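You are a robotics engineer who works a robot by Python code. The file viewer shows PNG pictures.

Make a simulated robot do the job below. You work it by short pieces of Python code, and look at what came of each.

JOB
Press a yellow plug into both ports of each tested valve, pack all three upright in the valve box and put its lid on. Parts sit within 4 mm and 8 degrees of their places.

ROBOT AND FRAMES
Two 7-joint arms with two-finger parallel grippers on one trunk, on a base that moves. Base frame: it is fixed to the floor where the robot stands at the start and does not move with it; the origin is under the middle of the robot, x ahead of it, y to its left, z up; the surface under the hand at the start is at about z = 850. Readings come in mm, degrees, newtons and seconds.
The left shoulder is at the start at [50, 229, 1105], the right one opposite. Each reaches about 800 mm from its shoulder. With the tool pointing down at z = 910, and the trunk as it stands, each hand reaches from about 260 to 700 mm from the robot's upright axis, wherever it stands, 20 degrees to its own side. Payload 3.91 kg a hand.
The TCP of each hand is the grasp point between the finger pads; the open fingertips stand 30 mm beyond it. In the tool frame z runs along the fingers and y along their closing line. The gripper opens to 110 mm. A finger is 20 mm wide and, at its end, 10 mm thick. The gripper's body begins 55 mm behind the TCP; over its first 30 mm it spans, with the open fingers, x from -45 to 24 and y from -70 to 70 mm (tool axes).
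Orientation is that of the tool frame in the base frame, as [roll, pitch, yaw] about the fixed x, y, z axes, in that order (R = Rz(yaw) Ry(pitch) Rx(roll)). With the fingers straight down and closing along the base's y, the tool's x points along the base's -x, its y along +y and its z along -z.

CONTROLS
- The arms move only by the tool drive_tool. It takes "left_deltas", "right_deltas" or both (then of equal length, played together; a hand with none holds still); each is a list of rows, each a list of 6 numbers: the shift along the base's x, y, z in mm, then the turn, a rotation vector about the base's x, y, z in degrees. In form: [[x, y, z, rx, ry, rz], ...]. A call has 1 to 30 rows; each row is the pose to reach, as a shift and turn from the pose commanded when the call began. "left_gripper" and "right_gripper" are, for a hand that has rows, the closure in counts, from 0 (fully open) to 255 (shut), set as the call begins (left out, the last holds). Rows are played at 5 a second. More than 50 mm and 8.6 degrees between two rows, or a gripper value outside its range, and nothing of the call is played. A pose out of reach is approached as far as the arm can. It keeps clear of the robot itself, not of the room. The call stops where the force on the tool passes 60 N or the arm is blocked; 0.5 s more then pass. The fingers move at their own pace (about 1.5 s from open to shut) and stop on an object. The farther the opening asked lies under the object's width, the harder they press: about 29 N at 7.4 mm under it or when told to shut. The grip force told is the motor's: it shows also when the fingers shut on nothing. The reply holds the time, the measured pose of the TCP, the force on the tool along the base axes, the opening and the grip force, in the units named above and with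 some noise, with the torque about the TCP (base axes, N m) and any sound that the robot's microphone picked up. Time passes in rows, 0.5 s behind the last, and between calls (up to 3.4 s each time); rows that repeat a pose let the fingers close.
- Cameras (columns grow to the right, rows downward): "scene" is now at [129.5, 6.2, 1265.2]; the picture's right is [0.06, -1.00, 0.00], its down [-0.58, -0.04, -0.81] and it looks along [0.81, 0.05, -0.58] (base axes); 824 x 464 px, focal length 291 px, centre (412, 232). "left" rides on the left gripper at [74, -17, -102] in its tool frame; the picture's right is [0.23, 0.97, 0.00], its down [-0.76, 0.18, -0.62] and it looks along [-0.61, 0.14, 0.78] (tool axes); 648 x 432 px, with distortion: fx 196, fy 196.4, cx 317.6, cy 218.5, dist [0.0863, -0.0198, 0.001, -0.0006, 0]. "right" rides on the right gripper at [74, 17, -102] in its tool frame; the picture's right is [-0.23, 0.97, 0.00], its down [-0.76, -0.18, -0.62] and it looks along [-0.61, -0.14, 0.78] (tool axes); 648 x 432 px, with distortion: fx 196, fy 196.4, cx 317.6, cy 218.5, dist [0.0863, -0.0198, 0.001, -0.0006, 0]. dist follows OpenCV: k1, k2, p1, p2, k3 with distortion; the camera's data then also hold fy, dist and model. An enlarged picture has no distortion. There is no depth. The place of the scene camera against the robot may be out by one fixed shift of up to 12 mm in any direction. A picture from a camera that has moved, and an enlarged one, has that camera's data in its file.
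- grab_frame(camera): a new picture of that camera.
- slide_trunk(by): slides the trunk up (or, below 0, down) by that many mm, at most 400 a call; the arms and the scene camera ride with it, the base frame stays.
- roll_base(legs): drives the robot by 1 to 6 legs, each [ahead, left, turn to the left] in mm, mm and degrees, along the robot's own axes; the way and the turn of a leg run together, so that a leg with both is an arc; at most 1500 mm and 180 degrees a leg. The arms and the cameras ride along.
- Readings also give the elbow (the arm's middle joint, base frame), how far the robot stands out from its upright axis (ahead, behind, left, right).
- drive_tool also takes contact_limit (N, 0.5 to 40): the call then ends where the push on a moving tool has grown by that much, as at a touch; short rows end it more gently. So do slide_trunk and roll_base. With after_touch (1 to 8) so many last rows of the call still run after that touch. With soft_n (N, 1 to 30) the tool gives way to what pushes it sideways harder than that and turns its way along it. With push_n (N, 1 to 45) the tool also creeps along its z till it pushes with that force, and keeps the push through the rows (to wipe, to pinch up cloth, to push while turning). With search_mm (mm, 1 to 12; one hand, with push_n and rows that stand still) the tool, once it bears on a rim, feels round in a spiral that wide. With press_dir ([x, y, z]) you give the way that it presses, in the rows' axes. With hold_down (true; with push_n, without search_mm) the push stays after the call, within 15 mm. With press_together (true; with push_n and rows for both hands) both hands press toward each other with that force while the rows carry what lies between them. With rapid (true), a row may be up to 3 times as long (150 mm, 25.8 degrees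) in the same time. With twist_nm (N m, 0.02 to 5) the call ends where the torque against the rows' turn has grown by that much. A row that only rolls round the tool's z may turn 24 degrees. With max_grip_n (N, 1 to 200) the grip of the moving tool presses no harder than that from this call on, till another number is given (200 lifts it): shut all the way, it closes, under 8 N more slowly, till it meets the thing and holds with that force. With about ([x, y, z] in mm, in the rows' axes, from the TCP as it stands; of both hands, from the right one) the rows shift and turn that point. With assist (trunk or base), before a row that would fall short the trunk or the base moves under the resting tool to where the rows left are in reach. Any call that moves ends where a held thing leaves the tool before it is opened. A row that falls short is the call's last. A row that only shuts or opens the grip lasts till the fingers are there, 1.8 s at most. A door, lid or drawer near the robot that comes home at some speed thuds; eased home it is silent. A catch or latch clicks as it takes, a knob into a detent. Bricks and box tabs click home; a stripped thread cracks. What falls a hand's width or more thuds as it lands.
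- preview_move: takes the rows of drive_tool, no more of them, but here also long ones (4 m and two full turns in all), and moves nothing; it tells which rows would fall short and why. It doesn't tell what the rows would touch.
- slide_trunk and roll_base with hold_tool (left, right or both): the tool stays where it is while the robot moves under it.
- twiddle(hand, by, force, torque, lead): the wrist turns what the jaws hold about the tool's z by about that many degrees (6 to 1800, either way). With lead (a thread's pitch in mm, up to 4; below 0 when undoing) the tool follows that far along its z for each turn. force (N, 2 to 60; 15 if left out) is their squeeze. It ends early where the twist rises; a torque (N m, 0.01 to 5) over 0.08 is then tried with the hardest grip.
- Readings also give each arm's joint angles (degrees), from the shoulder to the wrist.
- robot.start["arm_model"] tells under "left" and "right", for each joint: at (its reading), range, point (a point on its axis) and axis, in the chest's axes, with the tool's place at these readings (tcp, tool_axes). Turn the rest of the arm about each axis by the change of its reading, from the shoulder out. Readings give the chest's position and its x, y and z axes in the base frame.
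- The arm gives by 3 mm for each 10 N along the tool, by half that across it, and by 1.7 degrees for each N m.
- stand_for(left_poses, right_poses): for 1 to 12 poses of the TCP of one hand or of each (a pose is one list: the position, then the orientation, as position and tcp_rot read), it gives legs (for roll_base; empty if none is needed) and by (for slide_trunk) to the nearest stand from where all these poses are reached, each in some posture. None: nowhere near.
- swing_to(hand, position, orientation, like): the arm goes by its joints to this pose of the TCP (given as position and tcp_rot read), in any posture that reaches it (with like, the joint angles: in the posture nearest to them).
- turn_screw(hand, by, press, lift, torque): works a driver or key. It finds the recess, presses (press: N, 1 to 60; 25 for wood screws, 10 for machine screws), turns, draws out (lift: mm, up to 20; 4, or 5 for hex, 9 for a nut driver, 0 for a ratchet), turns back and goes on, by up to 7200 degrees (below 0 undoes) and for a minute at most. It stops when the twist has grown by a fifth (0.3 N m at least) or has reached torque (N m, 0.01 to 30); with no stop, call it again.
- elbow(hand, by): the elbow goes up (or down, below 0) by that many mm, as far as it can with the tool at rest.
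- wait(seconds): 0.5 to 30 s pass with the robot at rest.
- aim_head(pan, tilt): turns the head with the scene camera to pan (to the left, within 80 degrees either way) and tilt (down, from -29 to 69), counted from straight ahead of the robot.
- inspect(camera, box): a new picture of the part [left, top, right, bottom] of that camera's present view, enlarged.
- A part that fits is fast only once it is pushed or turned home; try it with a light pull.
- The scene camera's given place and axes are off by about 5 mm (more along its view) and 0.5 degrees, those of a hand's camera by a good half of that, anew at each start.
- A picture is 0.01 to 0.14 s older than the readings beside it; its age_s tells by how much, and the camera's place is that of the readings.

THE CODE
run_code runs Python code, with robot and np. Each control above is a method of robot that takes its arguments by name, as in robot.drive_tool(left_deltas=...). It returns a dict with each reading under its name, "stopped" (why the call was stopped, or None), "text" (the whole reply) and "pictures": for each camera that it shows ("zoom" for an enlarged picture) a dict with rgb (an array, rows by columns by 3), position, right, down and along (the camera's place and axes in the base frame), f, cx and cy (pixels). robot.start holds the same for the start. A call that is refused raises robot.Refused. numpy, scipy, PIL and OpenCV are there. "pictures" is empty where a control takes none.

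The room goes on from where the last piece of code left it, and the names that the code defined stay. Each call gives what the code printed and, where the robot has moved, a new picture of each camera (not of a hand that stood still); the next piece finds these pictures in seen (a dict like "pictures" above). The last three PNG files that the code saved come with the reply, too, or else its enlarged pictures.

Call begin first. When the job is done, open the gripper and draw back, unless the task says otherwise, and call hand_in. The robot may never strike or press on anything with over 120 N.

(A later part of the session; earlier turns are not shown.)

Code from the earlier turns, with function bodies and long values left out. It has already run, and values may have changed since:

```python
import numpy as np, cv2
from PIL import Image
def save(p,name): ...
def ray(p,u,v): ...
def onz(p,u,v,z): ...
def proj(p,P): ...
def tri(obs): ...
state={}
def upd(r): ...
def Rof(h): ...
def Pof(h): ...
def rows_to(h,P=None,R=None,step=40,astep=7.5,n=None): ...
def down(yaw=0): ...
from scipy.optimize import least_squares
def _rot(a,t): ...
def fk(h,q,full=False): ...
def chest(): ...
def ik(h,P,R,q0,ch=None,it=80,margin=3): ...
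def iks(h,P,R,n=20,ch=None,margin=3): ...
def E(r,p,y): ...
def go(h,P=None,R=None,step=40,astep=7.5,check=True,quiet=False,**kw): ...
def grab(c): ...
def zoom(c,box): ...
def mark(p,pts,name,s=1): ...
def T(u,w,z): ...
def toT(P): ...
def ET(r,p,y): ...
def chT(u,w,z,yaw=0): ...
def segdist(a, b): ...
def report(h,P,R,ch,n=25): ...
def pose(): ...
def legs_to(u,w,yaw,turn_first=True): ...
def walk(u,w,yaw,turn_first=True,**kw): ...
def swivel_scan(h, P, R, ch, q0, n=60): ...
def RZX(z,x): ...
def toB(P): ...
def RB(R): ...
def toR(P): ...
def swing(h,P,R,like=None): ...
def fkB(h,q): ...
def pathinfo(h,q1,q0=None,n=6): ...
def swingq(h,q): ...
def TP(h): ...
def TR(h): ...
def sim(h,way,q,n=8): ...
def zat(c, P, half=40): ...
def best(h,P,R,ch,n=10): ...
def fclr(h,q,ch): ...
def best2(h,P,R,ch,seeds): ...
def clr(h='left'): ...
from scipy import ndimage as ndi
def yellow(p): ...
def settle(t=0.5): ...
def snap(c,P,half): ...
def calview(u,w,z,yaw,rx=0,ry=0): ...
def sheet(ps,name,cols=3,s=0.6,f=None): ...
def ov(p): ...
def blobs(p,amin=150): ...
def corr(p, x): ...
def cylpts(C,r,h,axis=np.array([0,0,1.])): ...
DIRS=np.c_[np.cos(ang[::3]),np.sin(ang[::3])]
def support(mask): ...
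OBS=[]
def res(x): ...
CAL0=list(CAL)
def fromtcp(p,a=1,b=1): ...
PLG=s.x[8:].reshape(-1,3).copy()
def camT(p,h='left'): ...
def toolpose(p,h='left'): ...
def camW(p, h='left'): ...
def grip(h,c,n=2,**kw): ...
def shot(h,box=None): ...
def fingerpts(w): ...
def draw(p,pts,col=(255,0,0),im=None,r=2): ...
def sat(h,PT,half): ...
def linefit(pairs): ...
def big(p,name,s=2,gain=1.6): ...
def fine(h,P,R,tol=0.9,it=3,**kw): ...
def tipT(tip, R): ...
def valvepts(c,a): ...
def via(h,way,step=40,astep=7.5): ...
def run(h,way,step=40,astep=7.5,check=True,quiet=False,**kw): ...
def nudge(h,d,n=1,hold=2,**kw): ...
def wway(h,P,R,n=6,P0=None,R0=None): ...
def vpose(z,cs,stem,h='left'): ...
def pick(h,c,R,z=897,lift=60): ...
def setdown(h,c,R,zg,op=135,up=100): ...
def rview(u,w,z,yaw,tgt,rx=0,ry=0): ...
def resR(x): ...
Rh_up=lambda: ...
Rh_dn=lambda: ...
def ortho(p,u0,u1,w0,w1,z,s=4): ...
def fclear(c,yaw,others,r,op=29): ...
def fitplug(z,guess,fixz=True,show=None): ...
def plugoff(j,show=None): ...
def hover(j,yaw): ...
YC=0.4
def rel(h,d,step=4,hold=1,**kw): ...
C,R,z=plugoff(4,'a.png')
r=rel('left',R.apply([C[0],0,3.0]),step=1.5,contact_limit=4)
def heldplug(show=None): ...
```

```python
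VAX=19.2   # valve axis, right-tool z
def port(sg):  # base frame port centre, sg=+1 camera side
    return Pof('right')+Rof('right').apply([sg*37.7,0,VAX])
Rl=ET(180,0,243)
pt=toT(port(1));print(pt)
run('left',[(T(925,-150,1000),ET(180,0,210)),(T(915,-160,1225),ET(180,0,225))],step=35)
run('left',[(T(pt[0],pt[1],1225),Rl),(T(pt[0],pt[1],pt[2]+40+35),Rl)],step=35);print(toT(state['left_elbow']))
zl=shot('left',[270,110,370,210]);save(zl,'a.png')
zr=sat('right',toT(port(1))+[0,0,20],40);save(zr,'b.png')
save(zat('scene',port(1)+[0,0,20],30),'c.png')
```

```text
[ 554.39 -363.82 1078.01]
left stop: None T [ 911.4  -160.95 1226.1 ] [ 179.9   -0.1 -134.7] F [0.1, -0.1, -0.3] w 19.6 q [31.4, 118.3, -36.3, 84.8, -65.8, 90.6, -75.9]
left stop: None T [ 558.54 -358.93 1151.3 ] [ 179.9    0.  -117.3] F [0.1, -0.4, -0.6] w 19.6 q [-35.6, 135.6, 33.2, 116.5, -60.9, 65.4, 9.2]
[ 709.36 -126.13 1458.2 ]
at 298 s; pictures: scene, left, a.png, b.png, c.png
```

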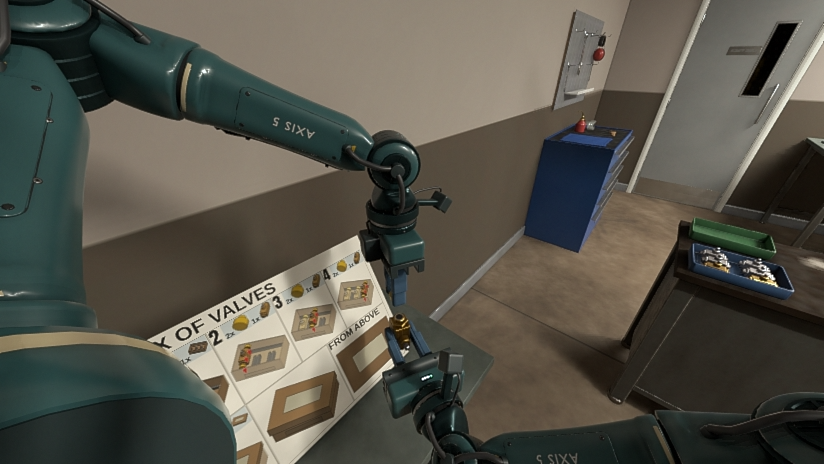

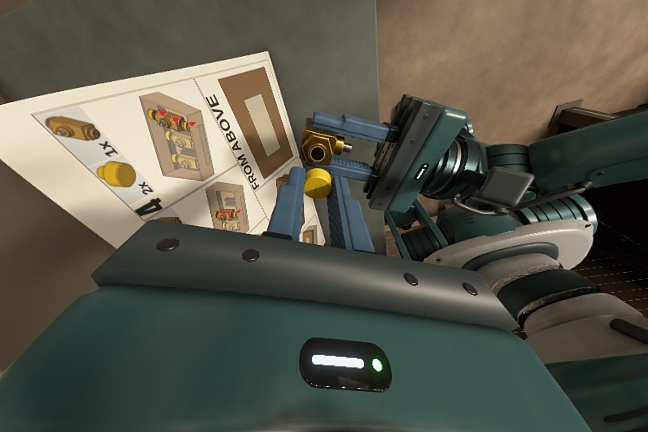

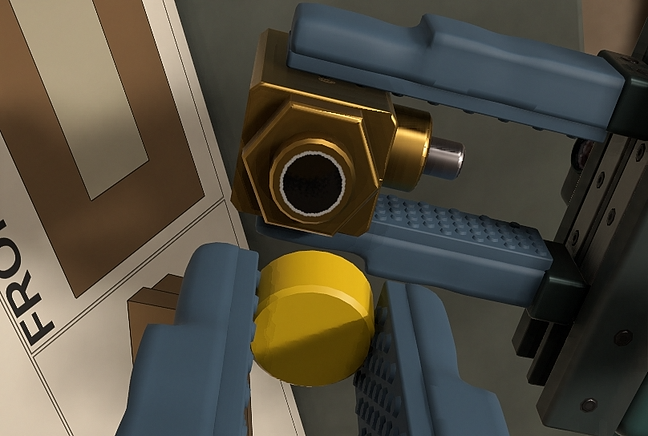

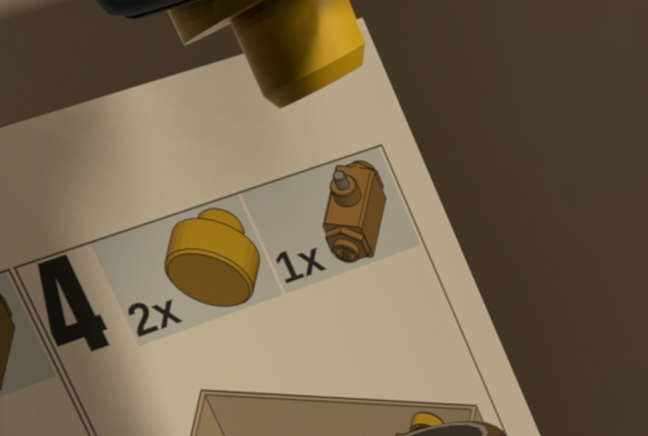

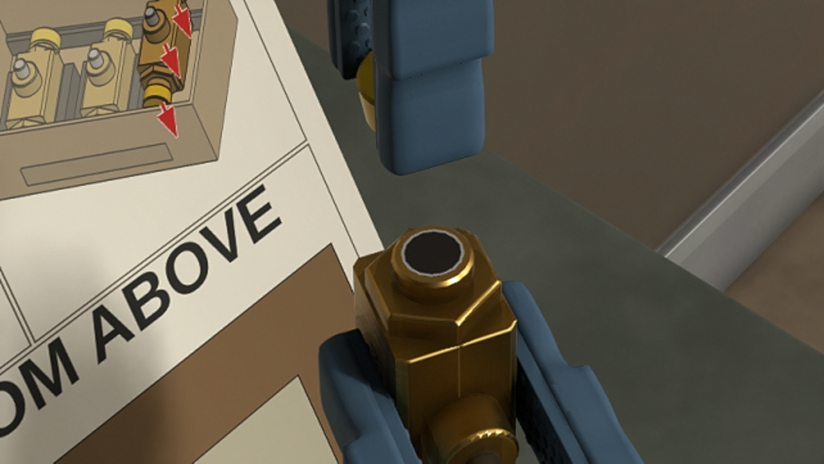

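```python
def circ(C,r,axis):
    return cylpts(np.array(C,float),r,0,np.array(axis,float))[:48]
def portL(sg,show=None,rb=None):
    z=shot('left',[280,125,355,200]);ct=camT(z);P,R=toolpose(z);g=R.inv().apply(port(sg)-P);axis=R.inv().apply(Rof('right').apply([sg,0,0]))
    im=ndi.gaussian_filter(np.asarray(z['rgb']).astype(float),(1,1,0));uv=proj(ct,g)
    # steel ring: grey (blue close to red) and bright; find dark disc inside
    best=None
    for th in(25,35,45,60):
        m=ndi.binary_opening(im.max(2)<th,iterations=2);lab,n=ndi.label(m)
        for i in range(1,n+1):
            mk=ndi.binary_fill_holes(lab==i);a=mk.sum()
            if not 2500<a<12000:continue
            ys,xs=np.nonzero(mk)
            if np.hypot(xs.mean()-uv[0],ys.mean()-uv[1])>60:continue
            S=support(mk)
            f=lambda x:(proj(ct,circ([x[0],x[1],g[2]],x[2],axis))@DIRS.T).max(0)-S
            s_=least_squares(f,[g[0],g[1],6]);e=f(s_.x).std()
            if best is None or e<best[0]:best=(e,s_.x)
    e,x=best;C=np.array([x[0],x[1],g[2]])
    if show:Image.fromarray(draw(ct,circ(C,x[2],axis),r=1)).save(show)
    print('port in left tool: expected',g,'seen',C,'r %.2f res %.1f'%(x[2],e),'axis',axis);return C,R
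C,R=portL(1,'a.png')
Cp=heldplug()
d=R.apply([C[0]-Cp[0],C[1]-Cp[1],C[2]-40-10]);print(d)
r=rel('left',d,step=5,contact_limit=4);print(r['stopped'])
C,R=portL(1,'a.png')
zr=shot('right',[270,90,360,170]);save(zr,'b.png')
```

```text
port in left tool: expected [ 5.63  0.99 73.56] seen [ 5.76  0.2  73.56] r 6.03 res 0.3 axis [ 0.01  0.   -1.  ]
held plug [ 1.12  0.4  26.48] res 1.0 w 19.6
[ -2.92  -3.61 -23.56]
None
Traceback (most recent call last):
  File "code78", line 26, in <module>
    C,R=portL(1,'a.png')
        ~~~~~^^^^^^^^^^^
  File "code78", line 19, in portL
    e,x=best;C=np.array([x[0],x[1],g[2]])
    ^^^
TypeError: cannot unpack non-iterable NoneType object
at 301 s; pictures: scene, left, a.png
```

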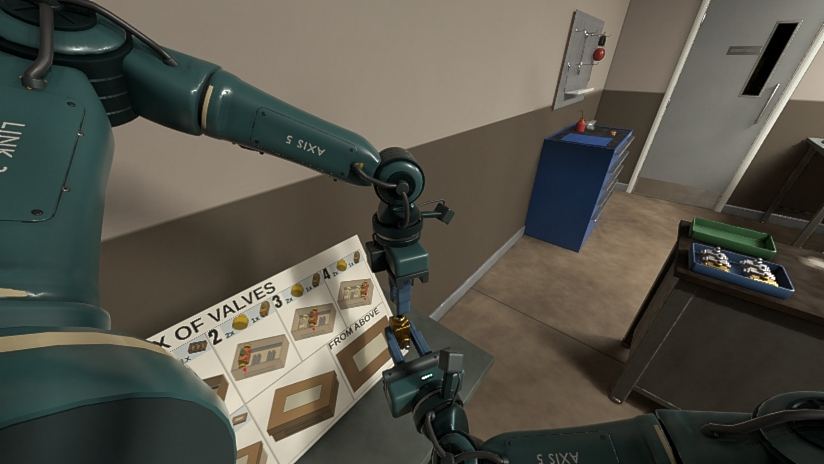

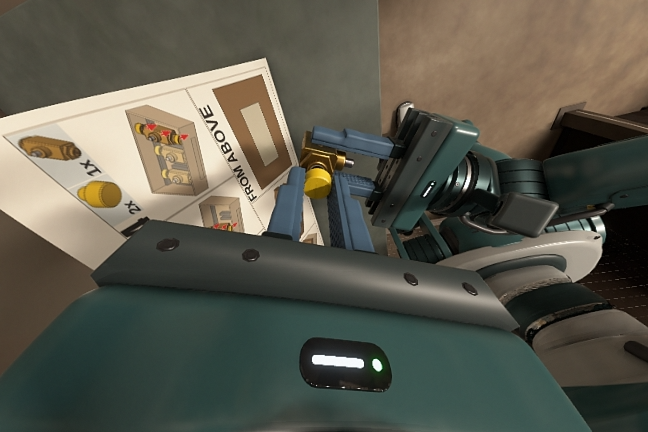

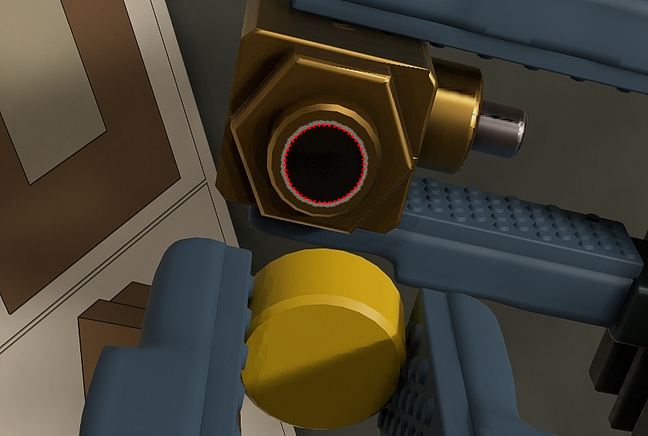

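```python
zl=shot('left',[280,125,355,200]);zr=shot('right',[265,90,355,170]);sc=zat('scene',port(1)+[0,0,10],25)
ct=camT(zr,'right');im=draw(ct,[[x,0,VAX] for x in range(38,70,5)]+list(circ([37.7,0,VAX],6,[1,0,0]))[::4],r=1)
Image.fromarray(im).save('a.png');save(zl,'b.png');save(sc,'c.png');print(Rof('left').inv().apply(port(1)-Pof('left')))
```

```text
[-1.63  2.52 50.2 ]
at 302 s; pictures: scene, a.png, b.png, c.png
```

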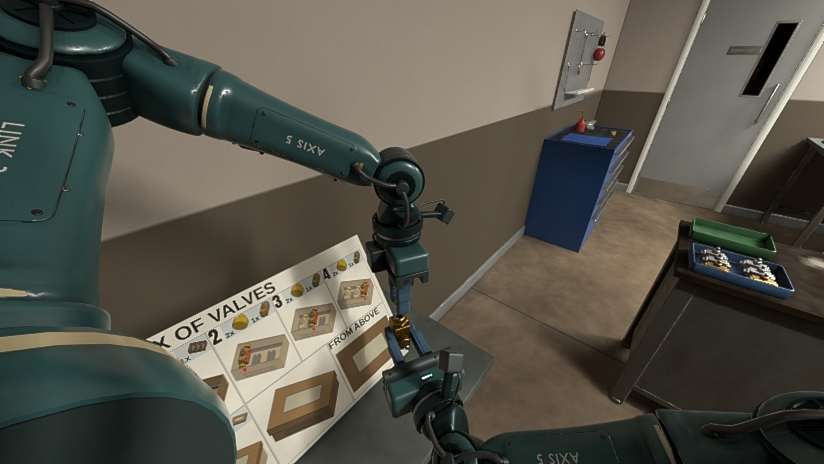

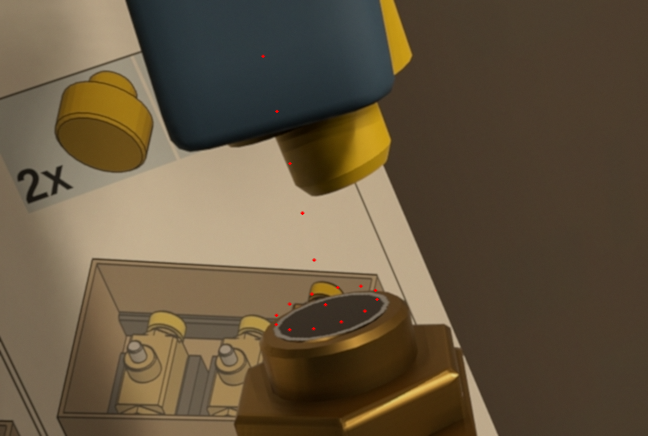

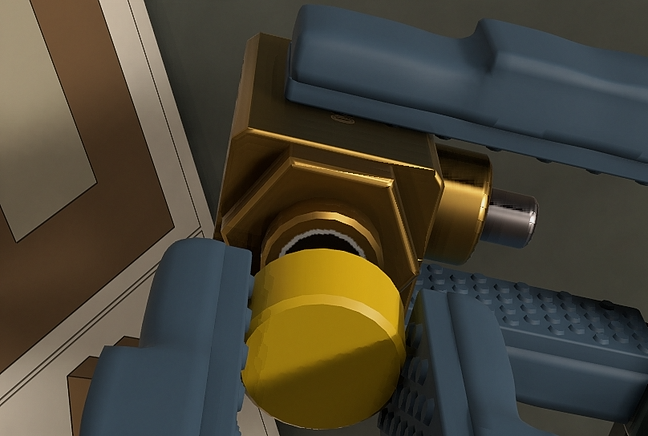

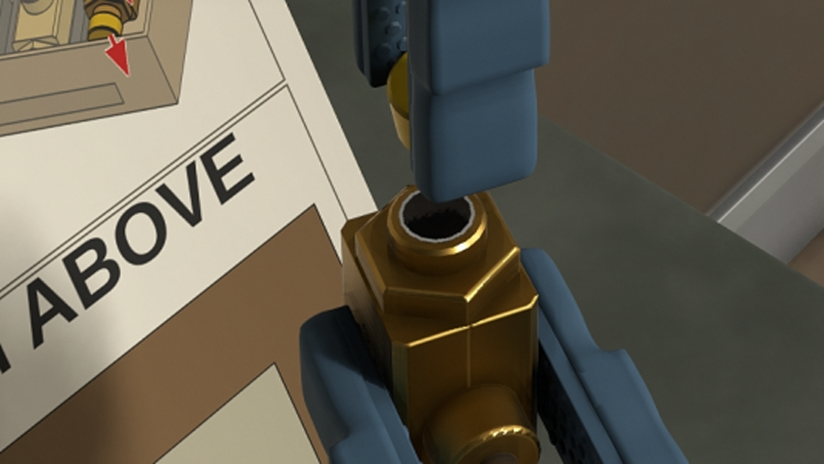

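```python
def plane_pts(ct,xs,ys,axis,val):
    d=np.array(ct['along'])+np.outer((xs-ct['cx'])/ct['f'],ct['right'])+np.outer((ys-ct['cy'])/ct['f'],ct['down'])
    o=np.array(ct['position']);return o+d*((val-o[axis])/d[:,axis])[:,None]
def spigotR():
    z=shot('right',[265,90,355,170]);ct=camT(z,'right');ys,xs=np.nonzero(yellow(z));P=plane_pts(ct,xs,ys,2,VAX)
    k=(np.abs(P[:,1])<13)&(P[:,0]>39);m=np.zeros(z['rgb'].shape[:2],bool);m[ys[k],xs[k]]=1
    lab,n=ndi.label(m);i=1+np.argmax([(lab==i).sum()*(1+ (np.nonzero(lab==i)[0].min()<170)*5) for i in range(1,n+1)])
    ys,xs=np.nonzero(lab==i);P=plane_pts(ct,xs,ys,2,VAX);x0=np.percentile(P[:,0],0.3)
    k=(P[:,0]>x0+3.5)&(P[:,0]<x0+5.5);lo,hi=np.percentile(P[k,1],[0.5,99.5])
    return x0,(lo+hi)/2,hi-lo,z
def ringL(sg,zz=None):
    z=shot('left',[280,125,355,200]);ct=camT(z);P,R=toolpose(z);g=R.inv().apply(port(sg)-P)
    if zz is not None:g[2]=zz
    im=np.asarray(z['rgb']).astype(float);m=(im[...,2]>0.62*im[...,0])&(im[...,2]<1.02*im[...,0])&(im[...,0]>55)
    ys,xs=np.nonzero(m);Q=plane_pts(ct,xs,ys,2,g[2])[:,:2];Q=Q[np.linalg.norm(Q-g[:2],axis=1)<11]
    best=(-1,None)
    for dx in np.arange(-5,5.1,.2):
        for dy in np.arange(-4,4.1,.2):
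            c=g[:2]+[dx,dy];e=np.abs(np.linalg.norm(Q-c,axis=1)-6.4);sc=np.maximum(0,1-e/0.5).sum()
            if sc>best[0]:best=(sc,c)
    C=np.r_[best[1],g[2]];z['ov']=draw(ct,circ(C,6.4,[0,0,1.])[::2],r=1);return C,best[0],g,R,z
x0,ym,wd,z=spigotR();print(x0,ym,wd)
print(plane_pts(camT(zr,'right'),np.array([331.]),np.array([317.]),2,VAX))
C,sc,g,R,z=ringL(1);print(C,sc,g);Image.fromarray(z['ov']).save('a.png')
print(Rof('left').inv().apply(Rof('right').apply([0,1,0])))
```

```text
49.48926517405646 5.477229234588169 10.263361356668327
[[36.46  0.32 19.2 ]]
[-1.41  1.3  50.64] 306.0649986013354 [-1.21  2.3  50.64]
[ 1.   -0.01  0.01]
at 303 s; pictures: scene, a.png
```

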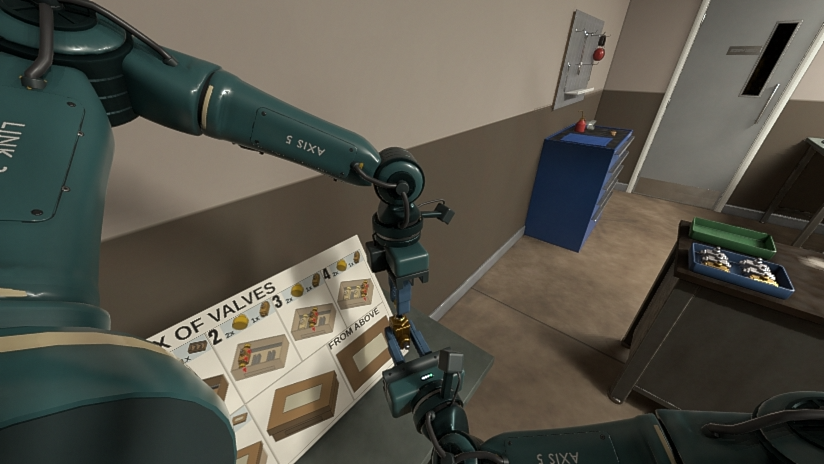

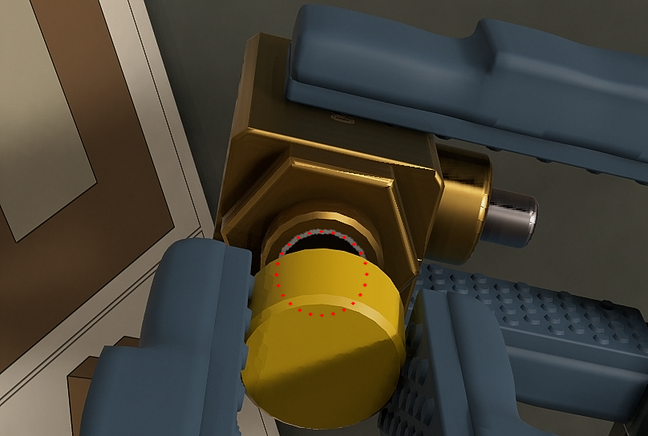

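```python
def yellow2(p):
    im=ndi.gaussian_filter(np.asarray(p['rgb']).astype(float),(1,1,0));r,g,b=im[...,0],im[...,1],im[...,2]
    m=(r>22)&(b<0.42*r)&(g>0.6*r)&(g<0.98*r)
    return ndi.binary_fill_holes(ndi.binary_opening(m,iterations=2))
def spigotR(show=None):
    z=shot('right',[265,90,355,170]);ct=camT(z,'right');ys,xs=np.nonzero(yellow2(z));P=plane_pts(ct,xs,ys,2,VAX)
    k=(np.abs(P[:,1])<12)&(P[:,0]>39);m=np.zeros(z['rgb'].shape[:2],bool);m[ys[k],xs[k]]=1
    lab,n=ndi.label(m);i=1+np.argmax([(lab==i).sum() for i in range(1,n+1)])
    ys,xs=np.nonzero(lab==i);P=plane_pts(ct,xs,ys,2,VAX);x0=np.percentile(P[:,0],0.3)
    k=(P[:,0]>x0+3.5)&(P[:,0]<x0+5.5);lo,hi=np.percentile(P[k,1],[0.5,99.5])
    im=np.array(z['rgb']);im[ys[k],xs[k]]=(255,0,0);z['ov']=draw(ct,[[x,0.3,VAX] for x in range(38,70,3)],(0,255,0),im,1)
    return x0,(lo+hi)/2,hi-lo,z
def measure(sg=1):
    x0,ym,wd,zr=spigotR();C,sc,g,R,zl=ringL(sg)
    print('right: tip %.1f y %.2f width %.1f | left: port'%(x0,ym,wd),C,'score %.0f'%sc,'exp',g)
    Image.fromarray(np.hstack([zr['ov'],zl['ov']])).save('a.png');return x0,ym,C,R
x0,ym,C,R=measure()
for i in range(3):
    d=R.apply([-(ym-0.3),C[1]-YC,0])
    if np.linalg.norm(d)<0.5:break
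    rel('left',d*0.9,step=2);x0,ym,C,R=measure()
```

```text
right: tip 49.5 y 5.21 width 10.9 | left: port [-1.41  1.3  50.64] score 307 exp [-1.21  2.3  50.64]
right: tip 48.6 y 1.60 width 10.7 | left: port [ 2.1   0.46 49.67] score 478 exp [ 1.7   2.66 49.67]
right: tip 49.2 y 0.35 width 10.7 | left: port [ 3.27  0.4  50.43] score 542 exp [ 3.07  1.8  50.43]
at 308 s; pictures: scene, left, a.png
```

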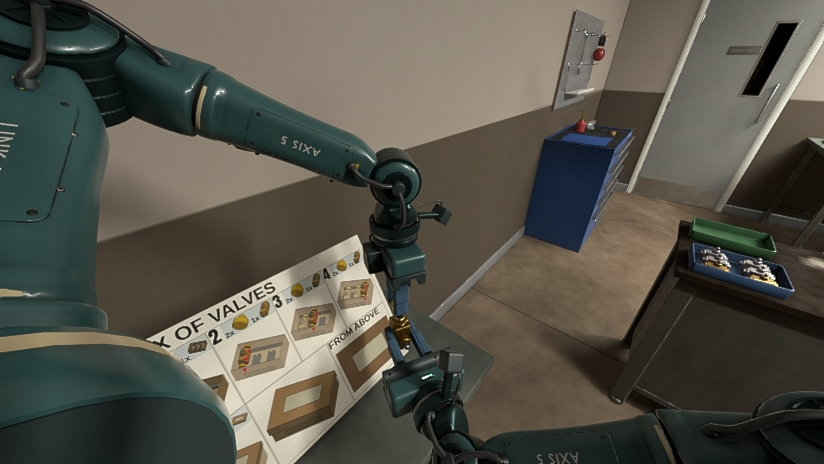

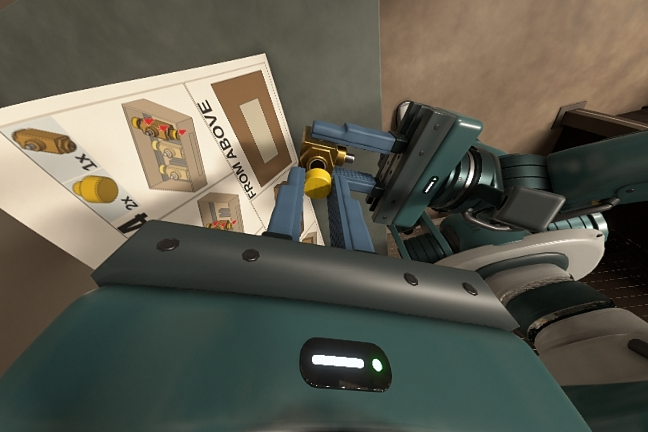

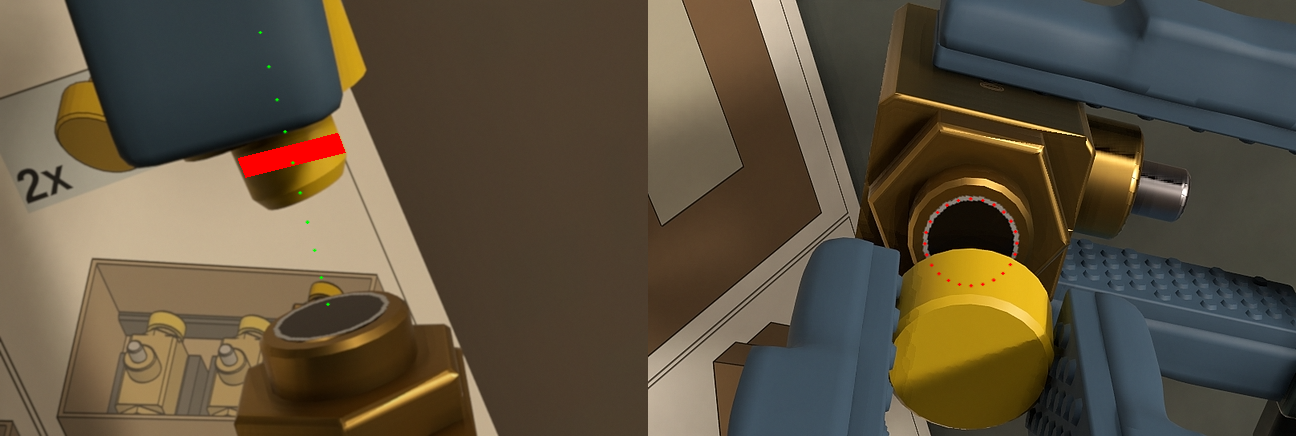

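```python
rel('left',[0,0,-9],step=1.5,contact_limit=4);x0,ym,C,R=measure()
if abs(ym-0.3)>0.6:
    rel('left',R.apply([-(ym-0.3)*.9,0,0]));x0,ym,C,R=measure()
def gap(sg=1): return Rof('left').inv().apply(port(sg)-Pof('left'))
print(gap())
r=rel('left',[0,0,-14],step=1,hold=0,contact_limit=6);print(r['text'].split('\n')[0],r['stopped']);settle();print(gap(),state['left_wrist_force'],state['right_wrist_force'])
save(shot('right',[265,90,355,170]),'b.png')
```

```text
right: tip 39.0 y 0.75 width 10.5 | left: port [ 3.29  1.3  41.56] score 377 exp [ 2.89  2.5  41.56]
[ 3.31  2.8  41.4 ]
t: 313.2 stopped in row 13 (left hand): the force on the tool changed by as much as was asked; the commanded pose now lies on the row's line, as far along as the tool got
[ 2.5  -0.07 35.9 ] [0.5, 0.0, 0.3] [-0.5, 0.6, -3.3]
at 314 s; pictures: scene, right, left, a.png, b.png
```

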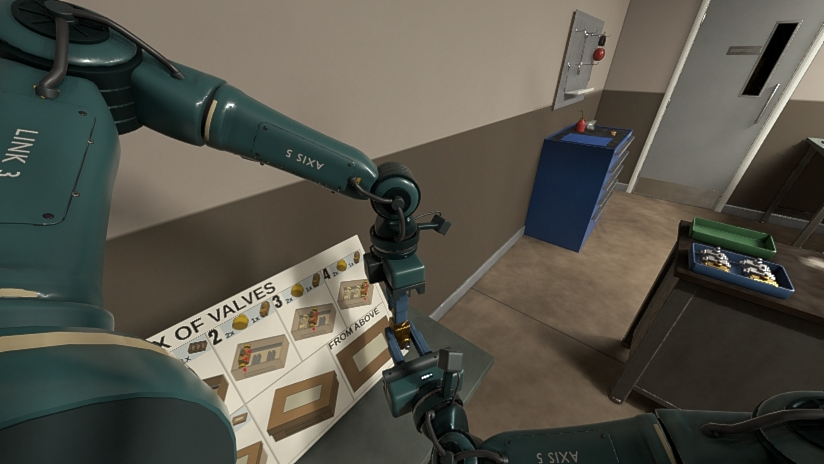

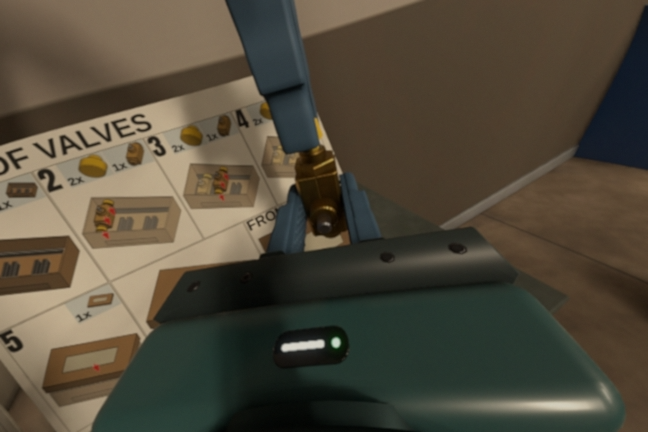

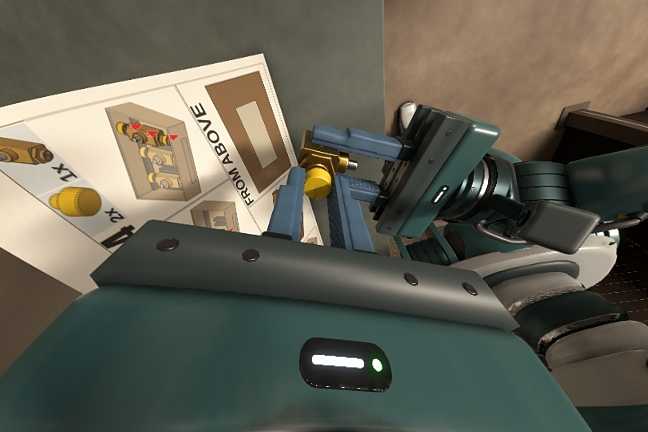

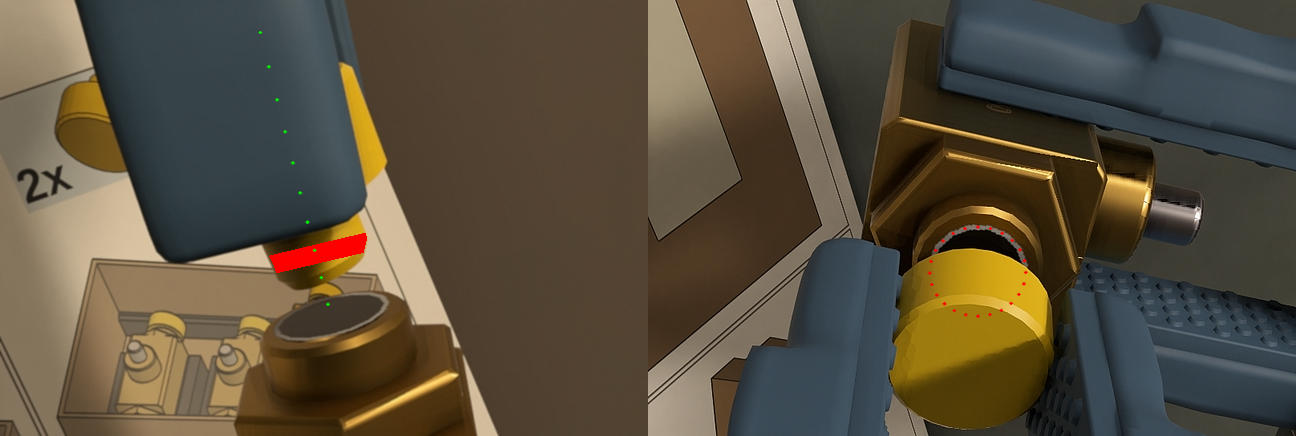

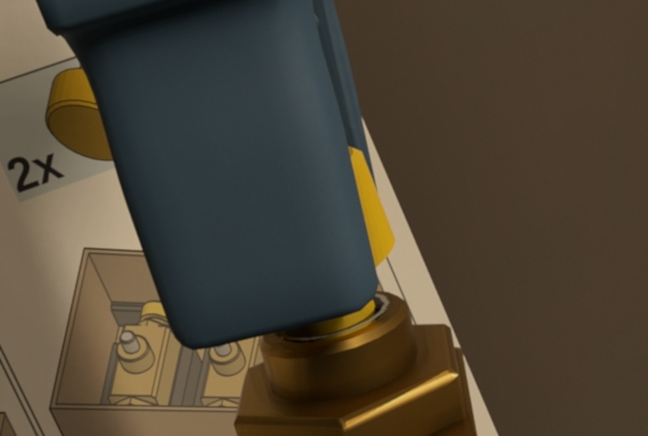

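```python
for i in range(14):
    r=nudge('left',[0,0,-1.5],hold=2)
    print(i,gap(),state['left_wrist_force'],state['right_wrist_force'],'zL %.1f zR %.1f'%(Pof('left')[2],Pof('right')[2]),[l for l in r['text'].split('\n') if 'sound' in l or 'click' in l],r['stopped'])
    if state['left_wrist_force'][2]>22 or r['stopped']:break
save(shot('right',[265,90,355,170]),'a.png');heldplug('b.png')
```

```text
0 [ 3.79  2.06 33.61] [1.7, -1.2, 1.4] [-0.1, 1.2, -6.1] zL 1109.6 zR 1038.5 [] None
1 [ 5.68  2.76 32.77] [2.0, -1.8, 4.9] [-1.1, 1.8, -8.4] zL 1108.2 zR 1038.0 [] None
2 [ 2.94  1.09 33.46] [1.9, 1.1, 6.7] [-2.4, -0.7, -11.6] zL 1107.8 zR 1036.9 [] None
3 [ 2.99  0.84 33.33] [1.1, 0.5, 8.2] [-2.3, -1.6, -12.6] zL 1107.2 zR 1036.5 [] None
4 [ 2.99  1.11 32.54] [2.2, 2.1, 9.7] [-3.1, -1.3, -13.7] zL 1106.3 zR 1036.4 [] None
5 [ 1.64  1.15 29.94] [1.9, 0.9, 9.7] [-1.6, -1.3, -13.6] zL 1104.0 zR 1036.7 [] None
6 [ 1.62  1.12 29.81] [2.9, 1.4, 11.0] [-3.1, -0.4, -14.9] zL 1103.8 zR 1036.6 [] None
7 [ 1.54  1.05 29.68] [2.2, 1.7, 12.4] [-3.1, -0.4, -15.4] zL 1103.0 zR 1036.0 [] None
8 [ 3.12  0.58 30.62] [2.7, 1.5, 13.1] [-2.8, -2.0, -18.4] zL 1102.8 zR 1034.9 [] None
9 [ 1.81  1.61 30.29] [3.1, 1.1, 13.6] [-2.4, -0.7, -18.9] zL 1102.1 zR 1034.5 [] None
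10 [ 0.21  1.95 27.92] [-0.1, 0.1, 13.5] [-2.0, -0.2, -17.3] zL 1101.2 zR 1036.0 [] None
11 [ 0.91  1.44 27.9 ] [1.3, 0.8, 16.9] [-0.8, -0.2, -22.4] zL 1099.3 zR 1034.1 [] None
12 [ 1.71  1.82 28.68] [0.5, 1.4, 19.3] [-1.2, -0.9, -23.2] zL 1099.7 zR 1033.8 [] None
13 [ 0.99  2.41 27.5 ] [2.4, -0.7, 20.0] [-2.1, 0.4, -24.9] zL 1099.1 zR 1034.3 [] None
held plug [15.2   0.4   4.35] res 37.1 w 19.5
at 325 s; pictures: scene, right, left, a.png, b.png
```

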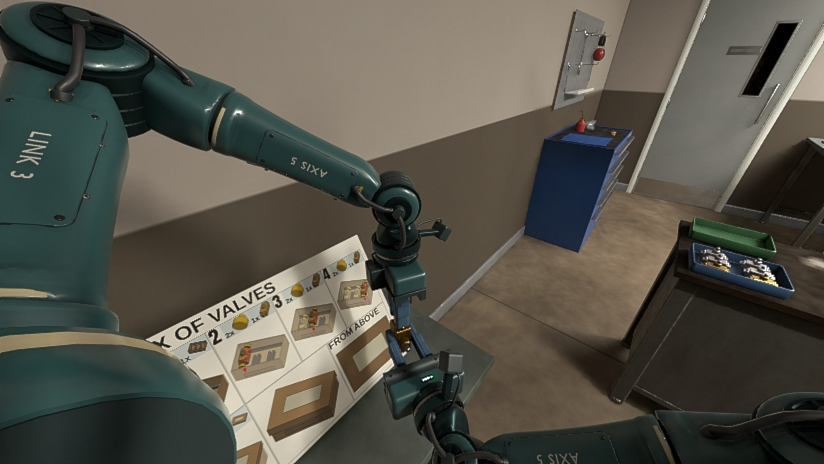

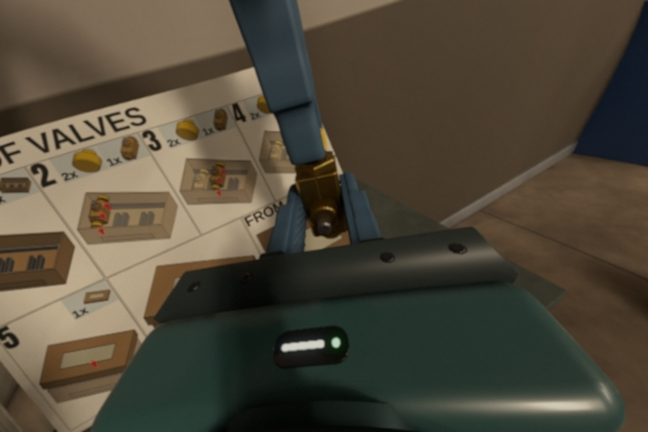

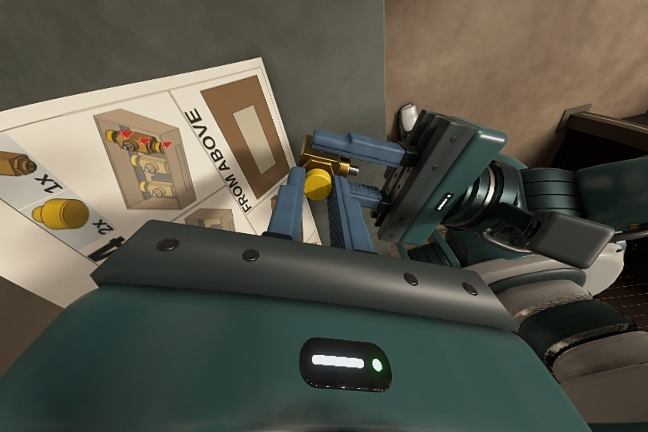

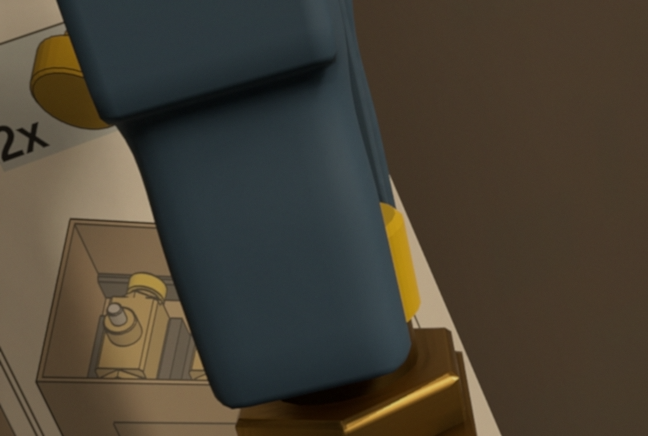

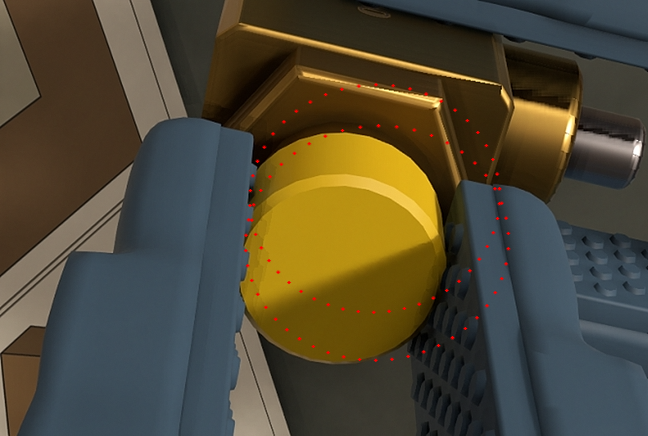

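```python
for i in range(3):
    r=nudge('left',[0,0,-1.5],hold=2);print(gap(),state['left_wrist_force'])
def unload():
    for i in range(12):
        f=state['left_wrist_force'][2]
        if f<2.5:break
        nudge('left',[0,0,max(1.0,f*0.45)],n=2,hold=2)
    print('unloaded',gap(),state['left_wrist_force'])
unload()
grip('left',170,n=4);print(state['left_width'])
rel('left',[0,0,45],step=8)
save(shot('right',[265,95,355,175]),'a.png');save(zat('scene',port(1),25),'b.png');save(shot('left',[280,115,355,190]),'c.png')
```

```text
[ 0.22  2.58 25.6 ] [0.4, 0.7, 18.8]
[ 2.29  0.88 25.36] [0.9, 0.7, 22.1]
[ 2.1   1.08 23.01] [1.3, 0.6, 20.0]
unloaded [ 0.38  1.89 21.4 ] [-0.4, -3.1, 0.7]
37.0
at 334 s; pictures: scene, right, left, a.png, b.png, c.png
```

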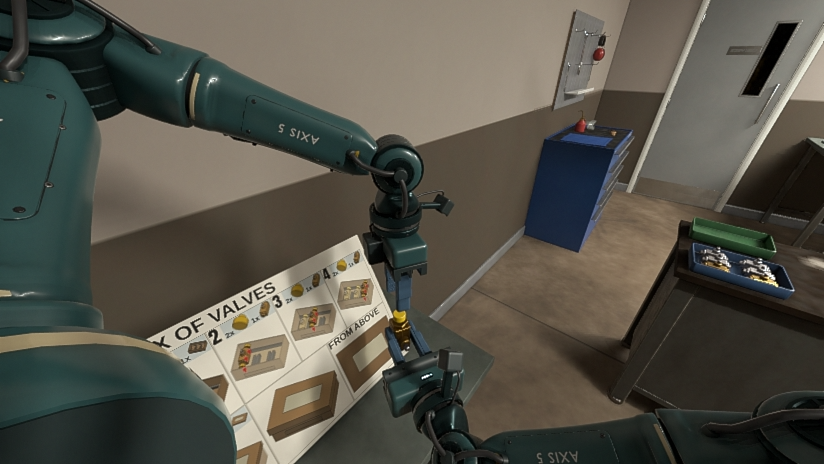

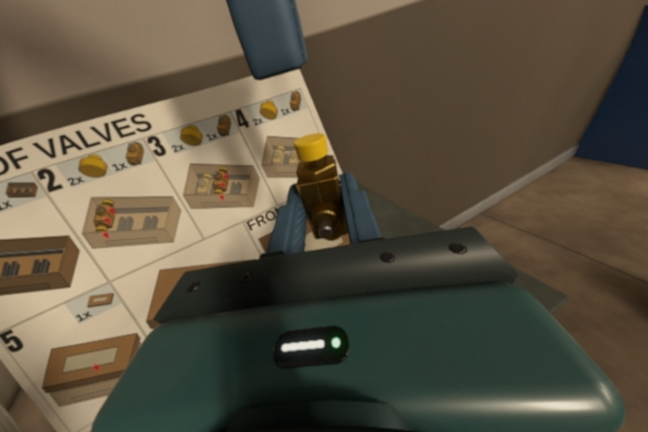

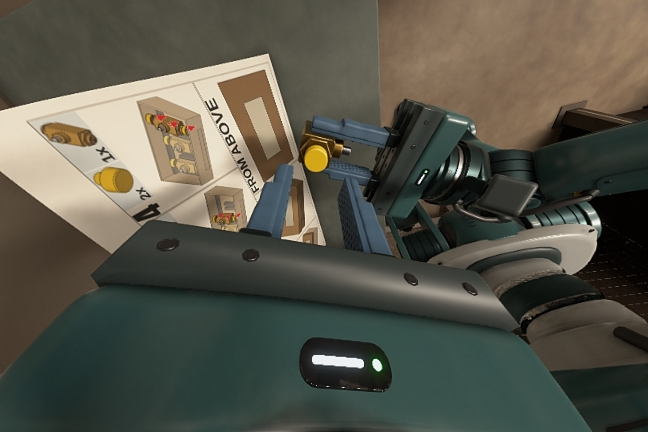

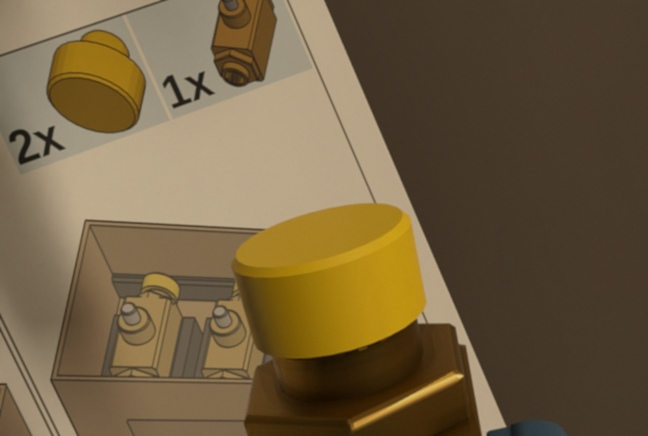

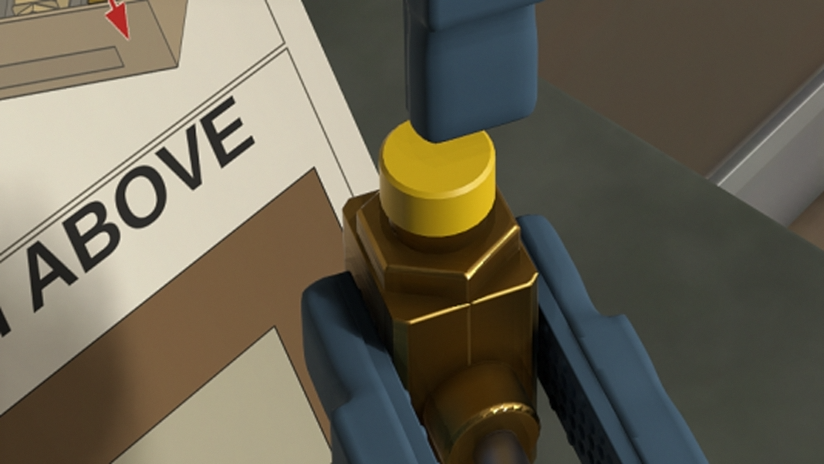

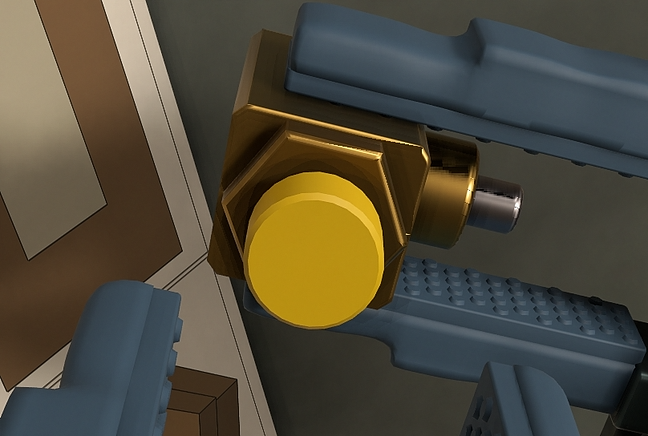

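```python
zs=shot('right',[265,95,355,175]);ct=camT(zs,'right');c0=camT(zr,'right')
pp=lambda c,u,v,zz: plane_pts(c,np.array([float(u)]),np.array([float(v)]),2,zz)[0]
print('top face centre',pp(ct,323,238,VAX),'near top chamfer edge',pp(ct,325,277,VAX-10.25),'near bottom edge',pp(ct,345,352,VAX-10.25))
print('hex apex now',pp(ct,351,426,VAX-15),'before',pp(c0,343,430,VAX-15),'port before',pp(c0,331,317,VAX))
```

```text
top face centre [42.2   0.81 19.2 ] near top chamfer edge [41.35  1.17  8.95] near bottom edge [33.05  1.3   8.95]
hex apex now [26.7   0.53  4.2 ] before [29.58  0.35  4.2 ] port before [36.46  0.32 19.2 ]
at 334 s; pictures: scene, 563_zoom.png
```

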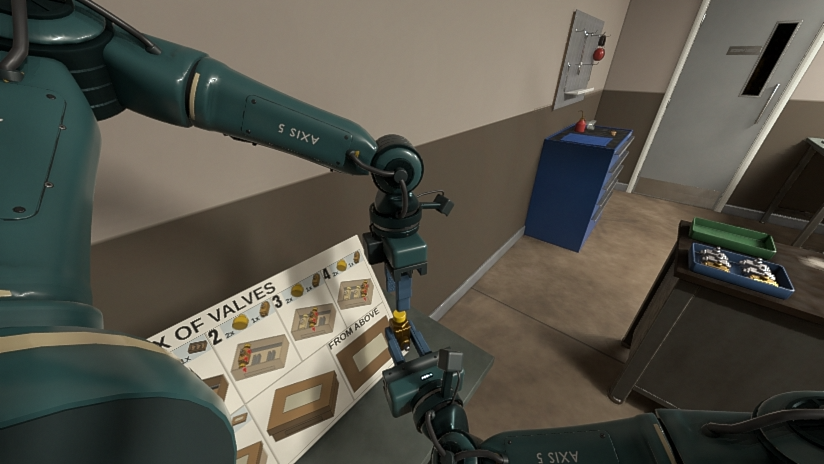

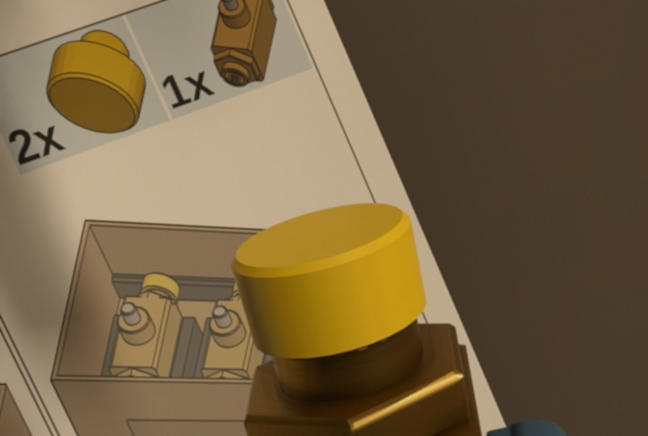

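```python
def plugpts(C,axis):
    axis=np.array(axis,float);axis/=np.linalg.norm(axis);C=np.array(C,float)
    return np.vstack([circ(C-4.5*axis,10.25,axis),circ(C+3.7*axis,10.25,axis),circ(C+4.5*axis,9.45,axis)])
CWs=[camW(p) for p in CAL0]
def resT(x):
    out=[]
    for i,j,S in OBS:
        v=x[5*j:5*j+5];sh=x[30+2*i:32+2*i];C=v[:3]
        uv=proj(CWs[i],plugpts(C,[v[3],v[4],1]));k=np.linalg.norm(C-CWs[i]['position'])/CWs[i]['f']
        out.append(((uv@DIRS.T).max(0)-S)*k+DIRS@sh)
    return np.r_[np.concatenate(out),x[30:]*0.3]
x0=np.r_[np.c_[PLG,np.zeros((6,2))].ravel(),np.zeros(2*len(CAL0))]
sT=least_squares(resT,x0,loss='soft_l1',f_scale=0.2);X=sT.x[:30].reshape(6,5);print(resT(sT.x).std())
for j in range(6): print(j,X[j,:3],'tilt %.1f dir %.0f'%(np.degrees(np.arctan(np.hypot(*X[j,3:]))),np.degrees(np.arctan2(X[j,4],X[j,3]))%360))
```

```text
0.3184649752441979
0 [ 860.73 -126.26  878.9 ] tilt 11.0 dir 152
1 [ 878.54 -169.69  880.75] tilt 5.8 dir 60
2 [ 890.79 -134.62  879.06] tilt 12.8 dir 12
3 [ 916.6  -166.08  879.39] tilt 8.7 dir 108
4 [ 938.06 -128.41  879.26] tilt 43.4 dir 200
5 [ 974.41 -162.06  878.54] tilt 2.0 dir 87
at 334 s; pictures: none, as the robot has not moved
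```

```python
def fitplug(z,guess,axis,fixz=True,show=None):
    ct=camT(z);uv=proj(ct,guess);bs=blobs(z,300)
    b=min(bs,key=lambda b:np.hypot(b[0]-uv[0],b[1]-uv[1]));S=support(b[3])
    def f(x):
        C=np.array([x[0],x[1],guess[2] if fixz else x[2]]);return (proj(ct,plugpts(C,axis))@DIRS.T).max(0)-S
    s_=least_squares(f,np.array(guess,float),loss='soft_l1',f_scale=1.5);C=s_.x.copy()
    if fixz:C[2]=guess[2]
    if show: Image.fromarray(draw(ct,np.vstack([plugpts(C,axis)[:48:2],plugpts(C,axis)[96::2]]),r=1)).save(show)
    return C,float(f(s_.x).std())
LEAN={0:(11,147),1:(6,60),2:(12,10),3:(8.5,106),5:(0,0)}
def plugaxis(j):
    t,d=np.radians(LEAN[j]);return T(np.sin(t)*np.cos(d),np.sin(t)*np.sin(d),np.cos(t))
def plugoff(j,show=None):
    z=shot('left',[270,120,370,205]);P,R=toolpose(z);g=R.inv().apply(T(*(PLG[j]+[0,0,0.4]))-P);ax=R.inv().apply(plugaxis(j))
    C,e=fitplug(z,g,ax,True,show);C2,e2=fitplug(z,g,ax,False)
    print('expected',g,'seen',C,'%.1f'%e,'free',C2,'%.1f'%e2);return C,R
def to_behind(R,uw=(915,-160)):
    p=TP('left')
    run('left',[(T(p[0],p[1],1228),Rof('left')),(T(*uw,1228),ET(180,0,235))],step=40,quiet=True,left_gripper=184)
    run('left',[(T(uw[0]+5,uw[1],1060),ET(180,0,235)),(T(uw[0]+5,uw[1],985),R)],step=35,quiet=True);print(clr(),state['left_joint angles'])
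def hover(j,R):
    P=T(*PLG[j])-52*R.as_matrix()[:,2]
    run('left',[(P+[0,0,35],R),(P,R)],step=20,left_gripper=184,quiet=True);print(clr(),fine('left',P,R,it=1))
Rj=ET(180,-8.5,286)
to_behind(Rj);hover(3,Rj)
C,R=plugoff(3,'a.png')
```

```text
(144, array([ 768.83,   68.21, 1340.94])) [34.1, 106.8, -71.6, 89.6, -70.3, 46.5, -15.6]
(116, array([ 778.17,   50.4 , 1313.11])) [0.05 0.08 0.45]
expected [ 0.72  0.36 52.31] seen [ 0.9   0.68 52.31] 0.8 free [ 2.69  0.28 48.09] 0.7
at 343 s; pictures: scene, left, a.png
```

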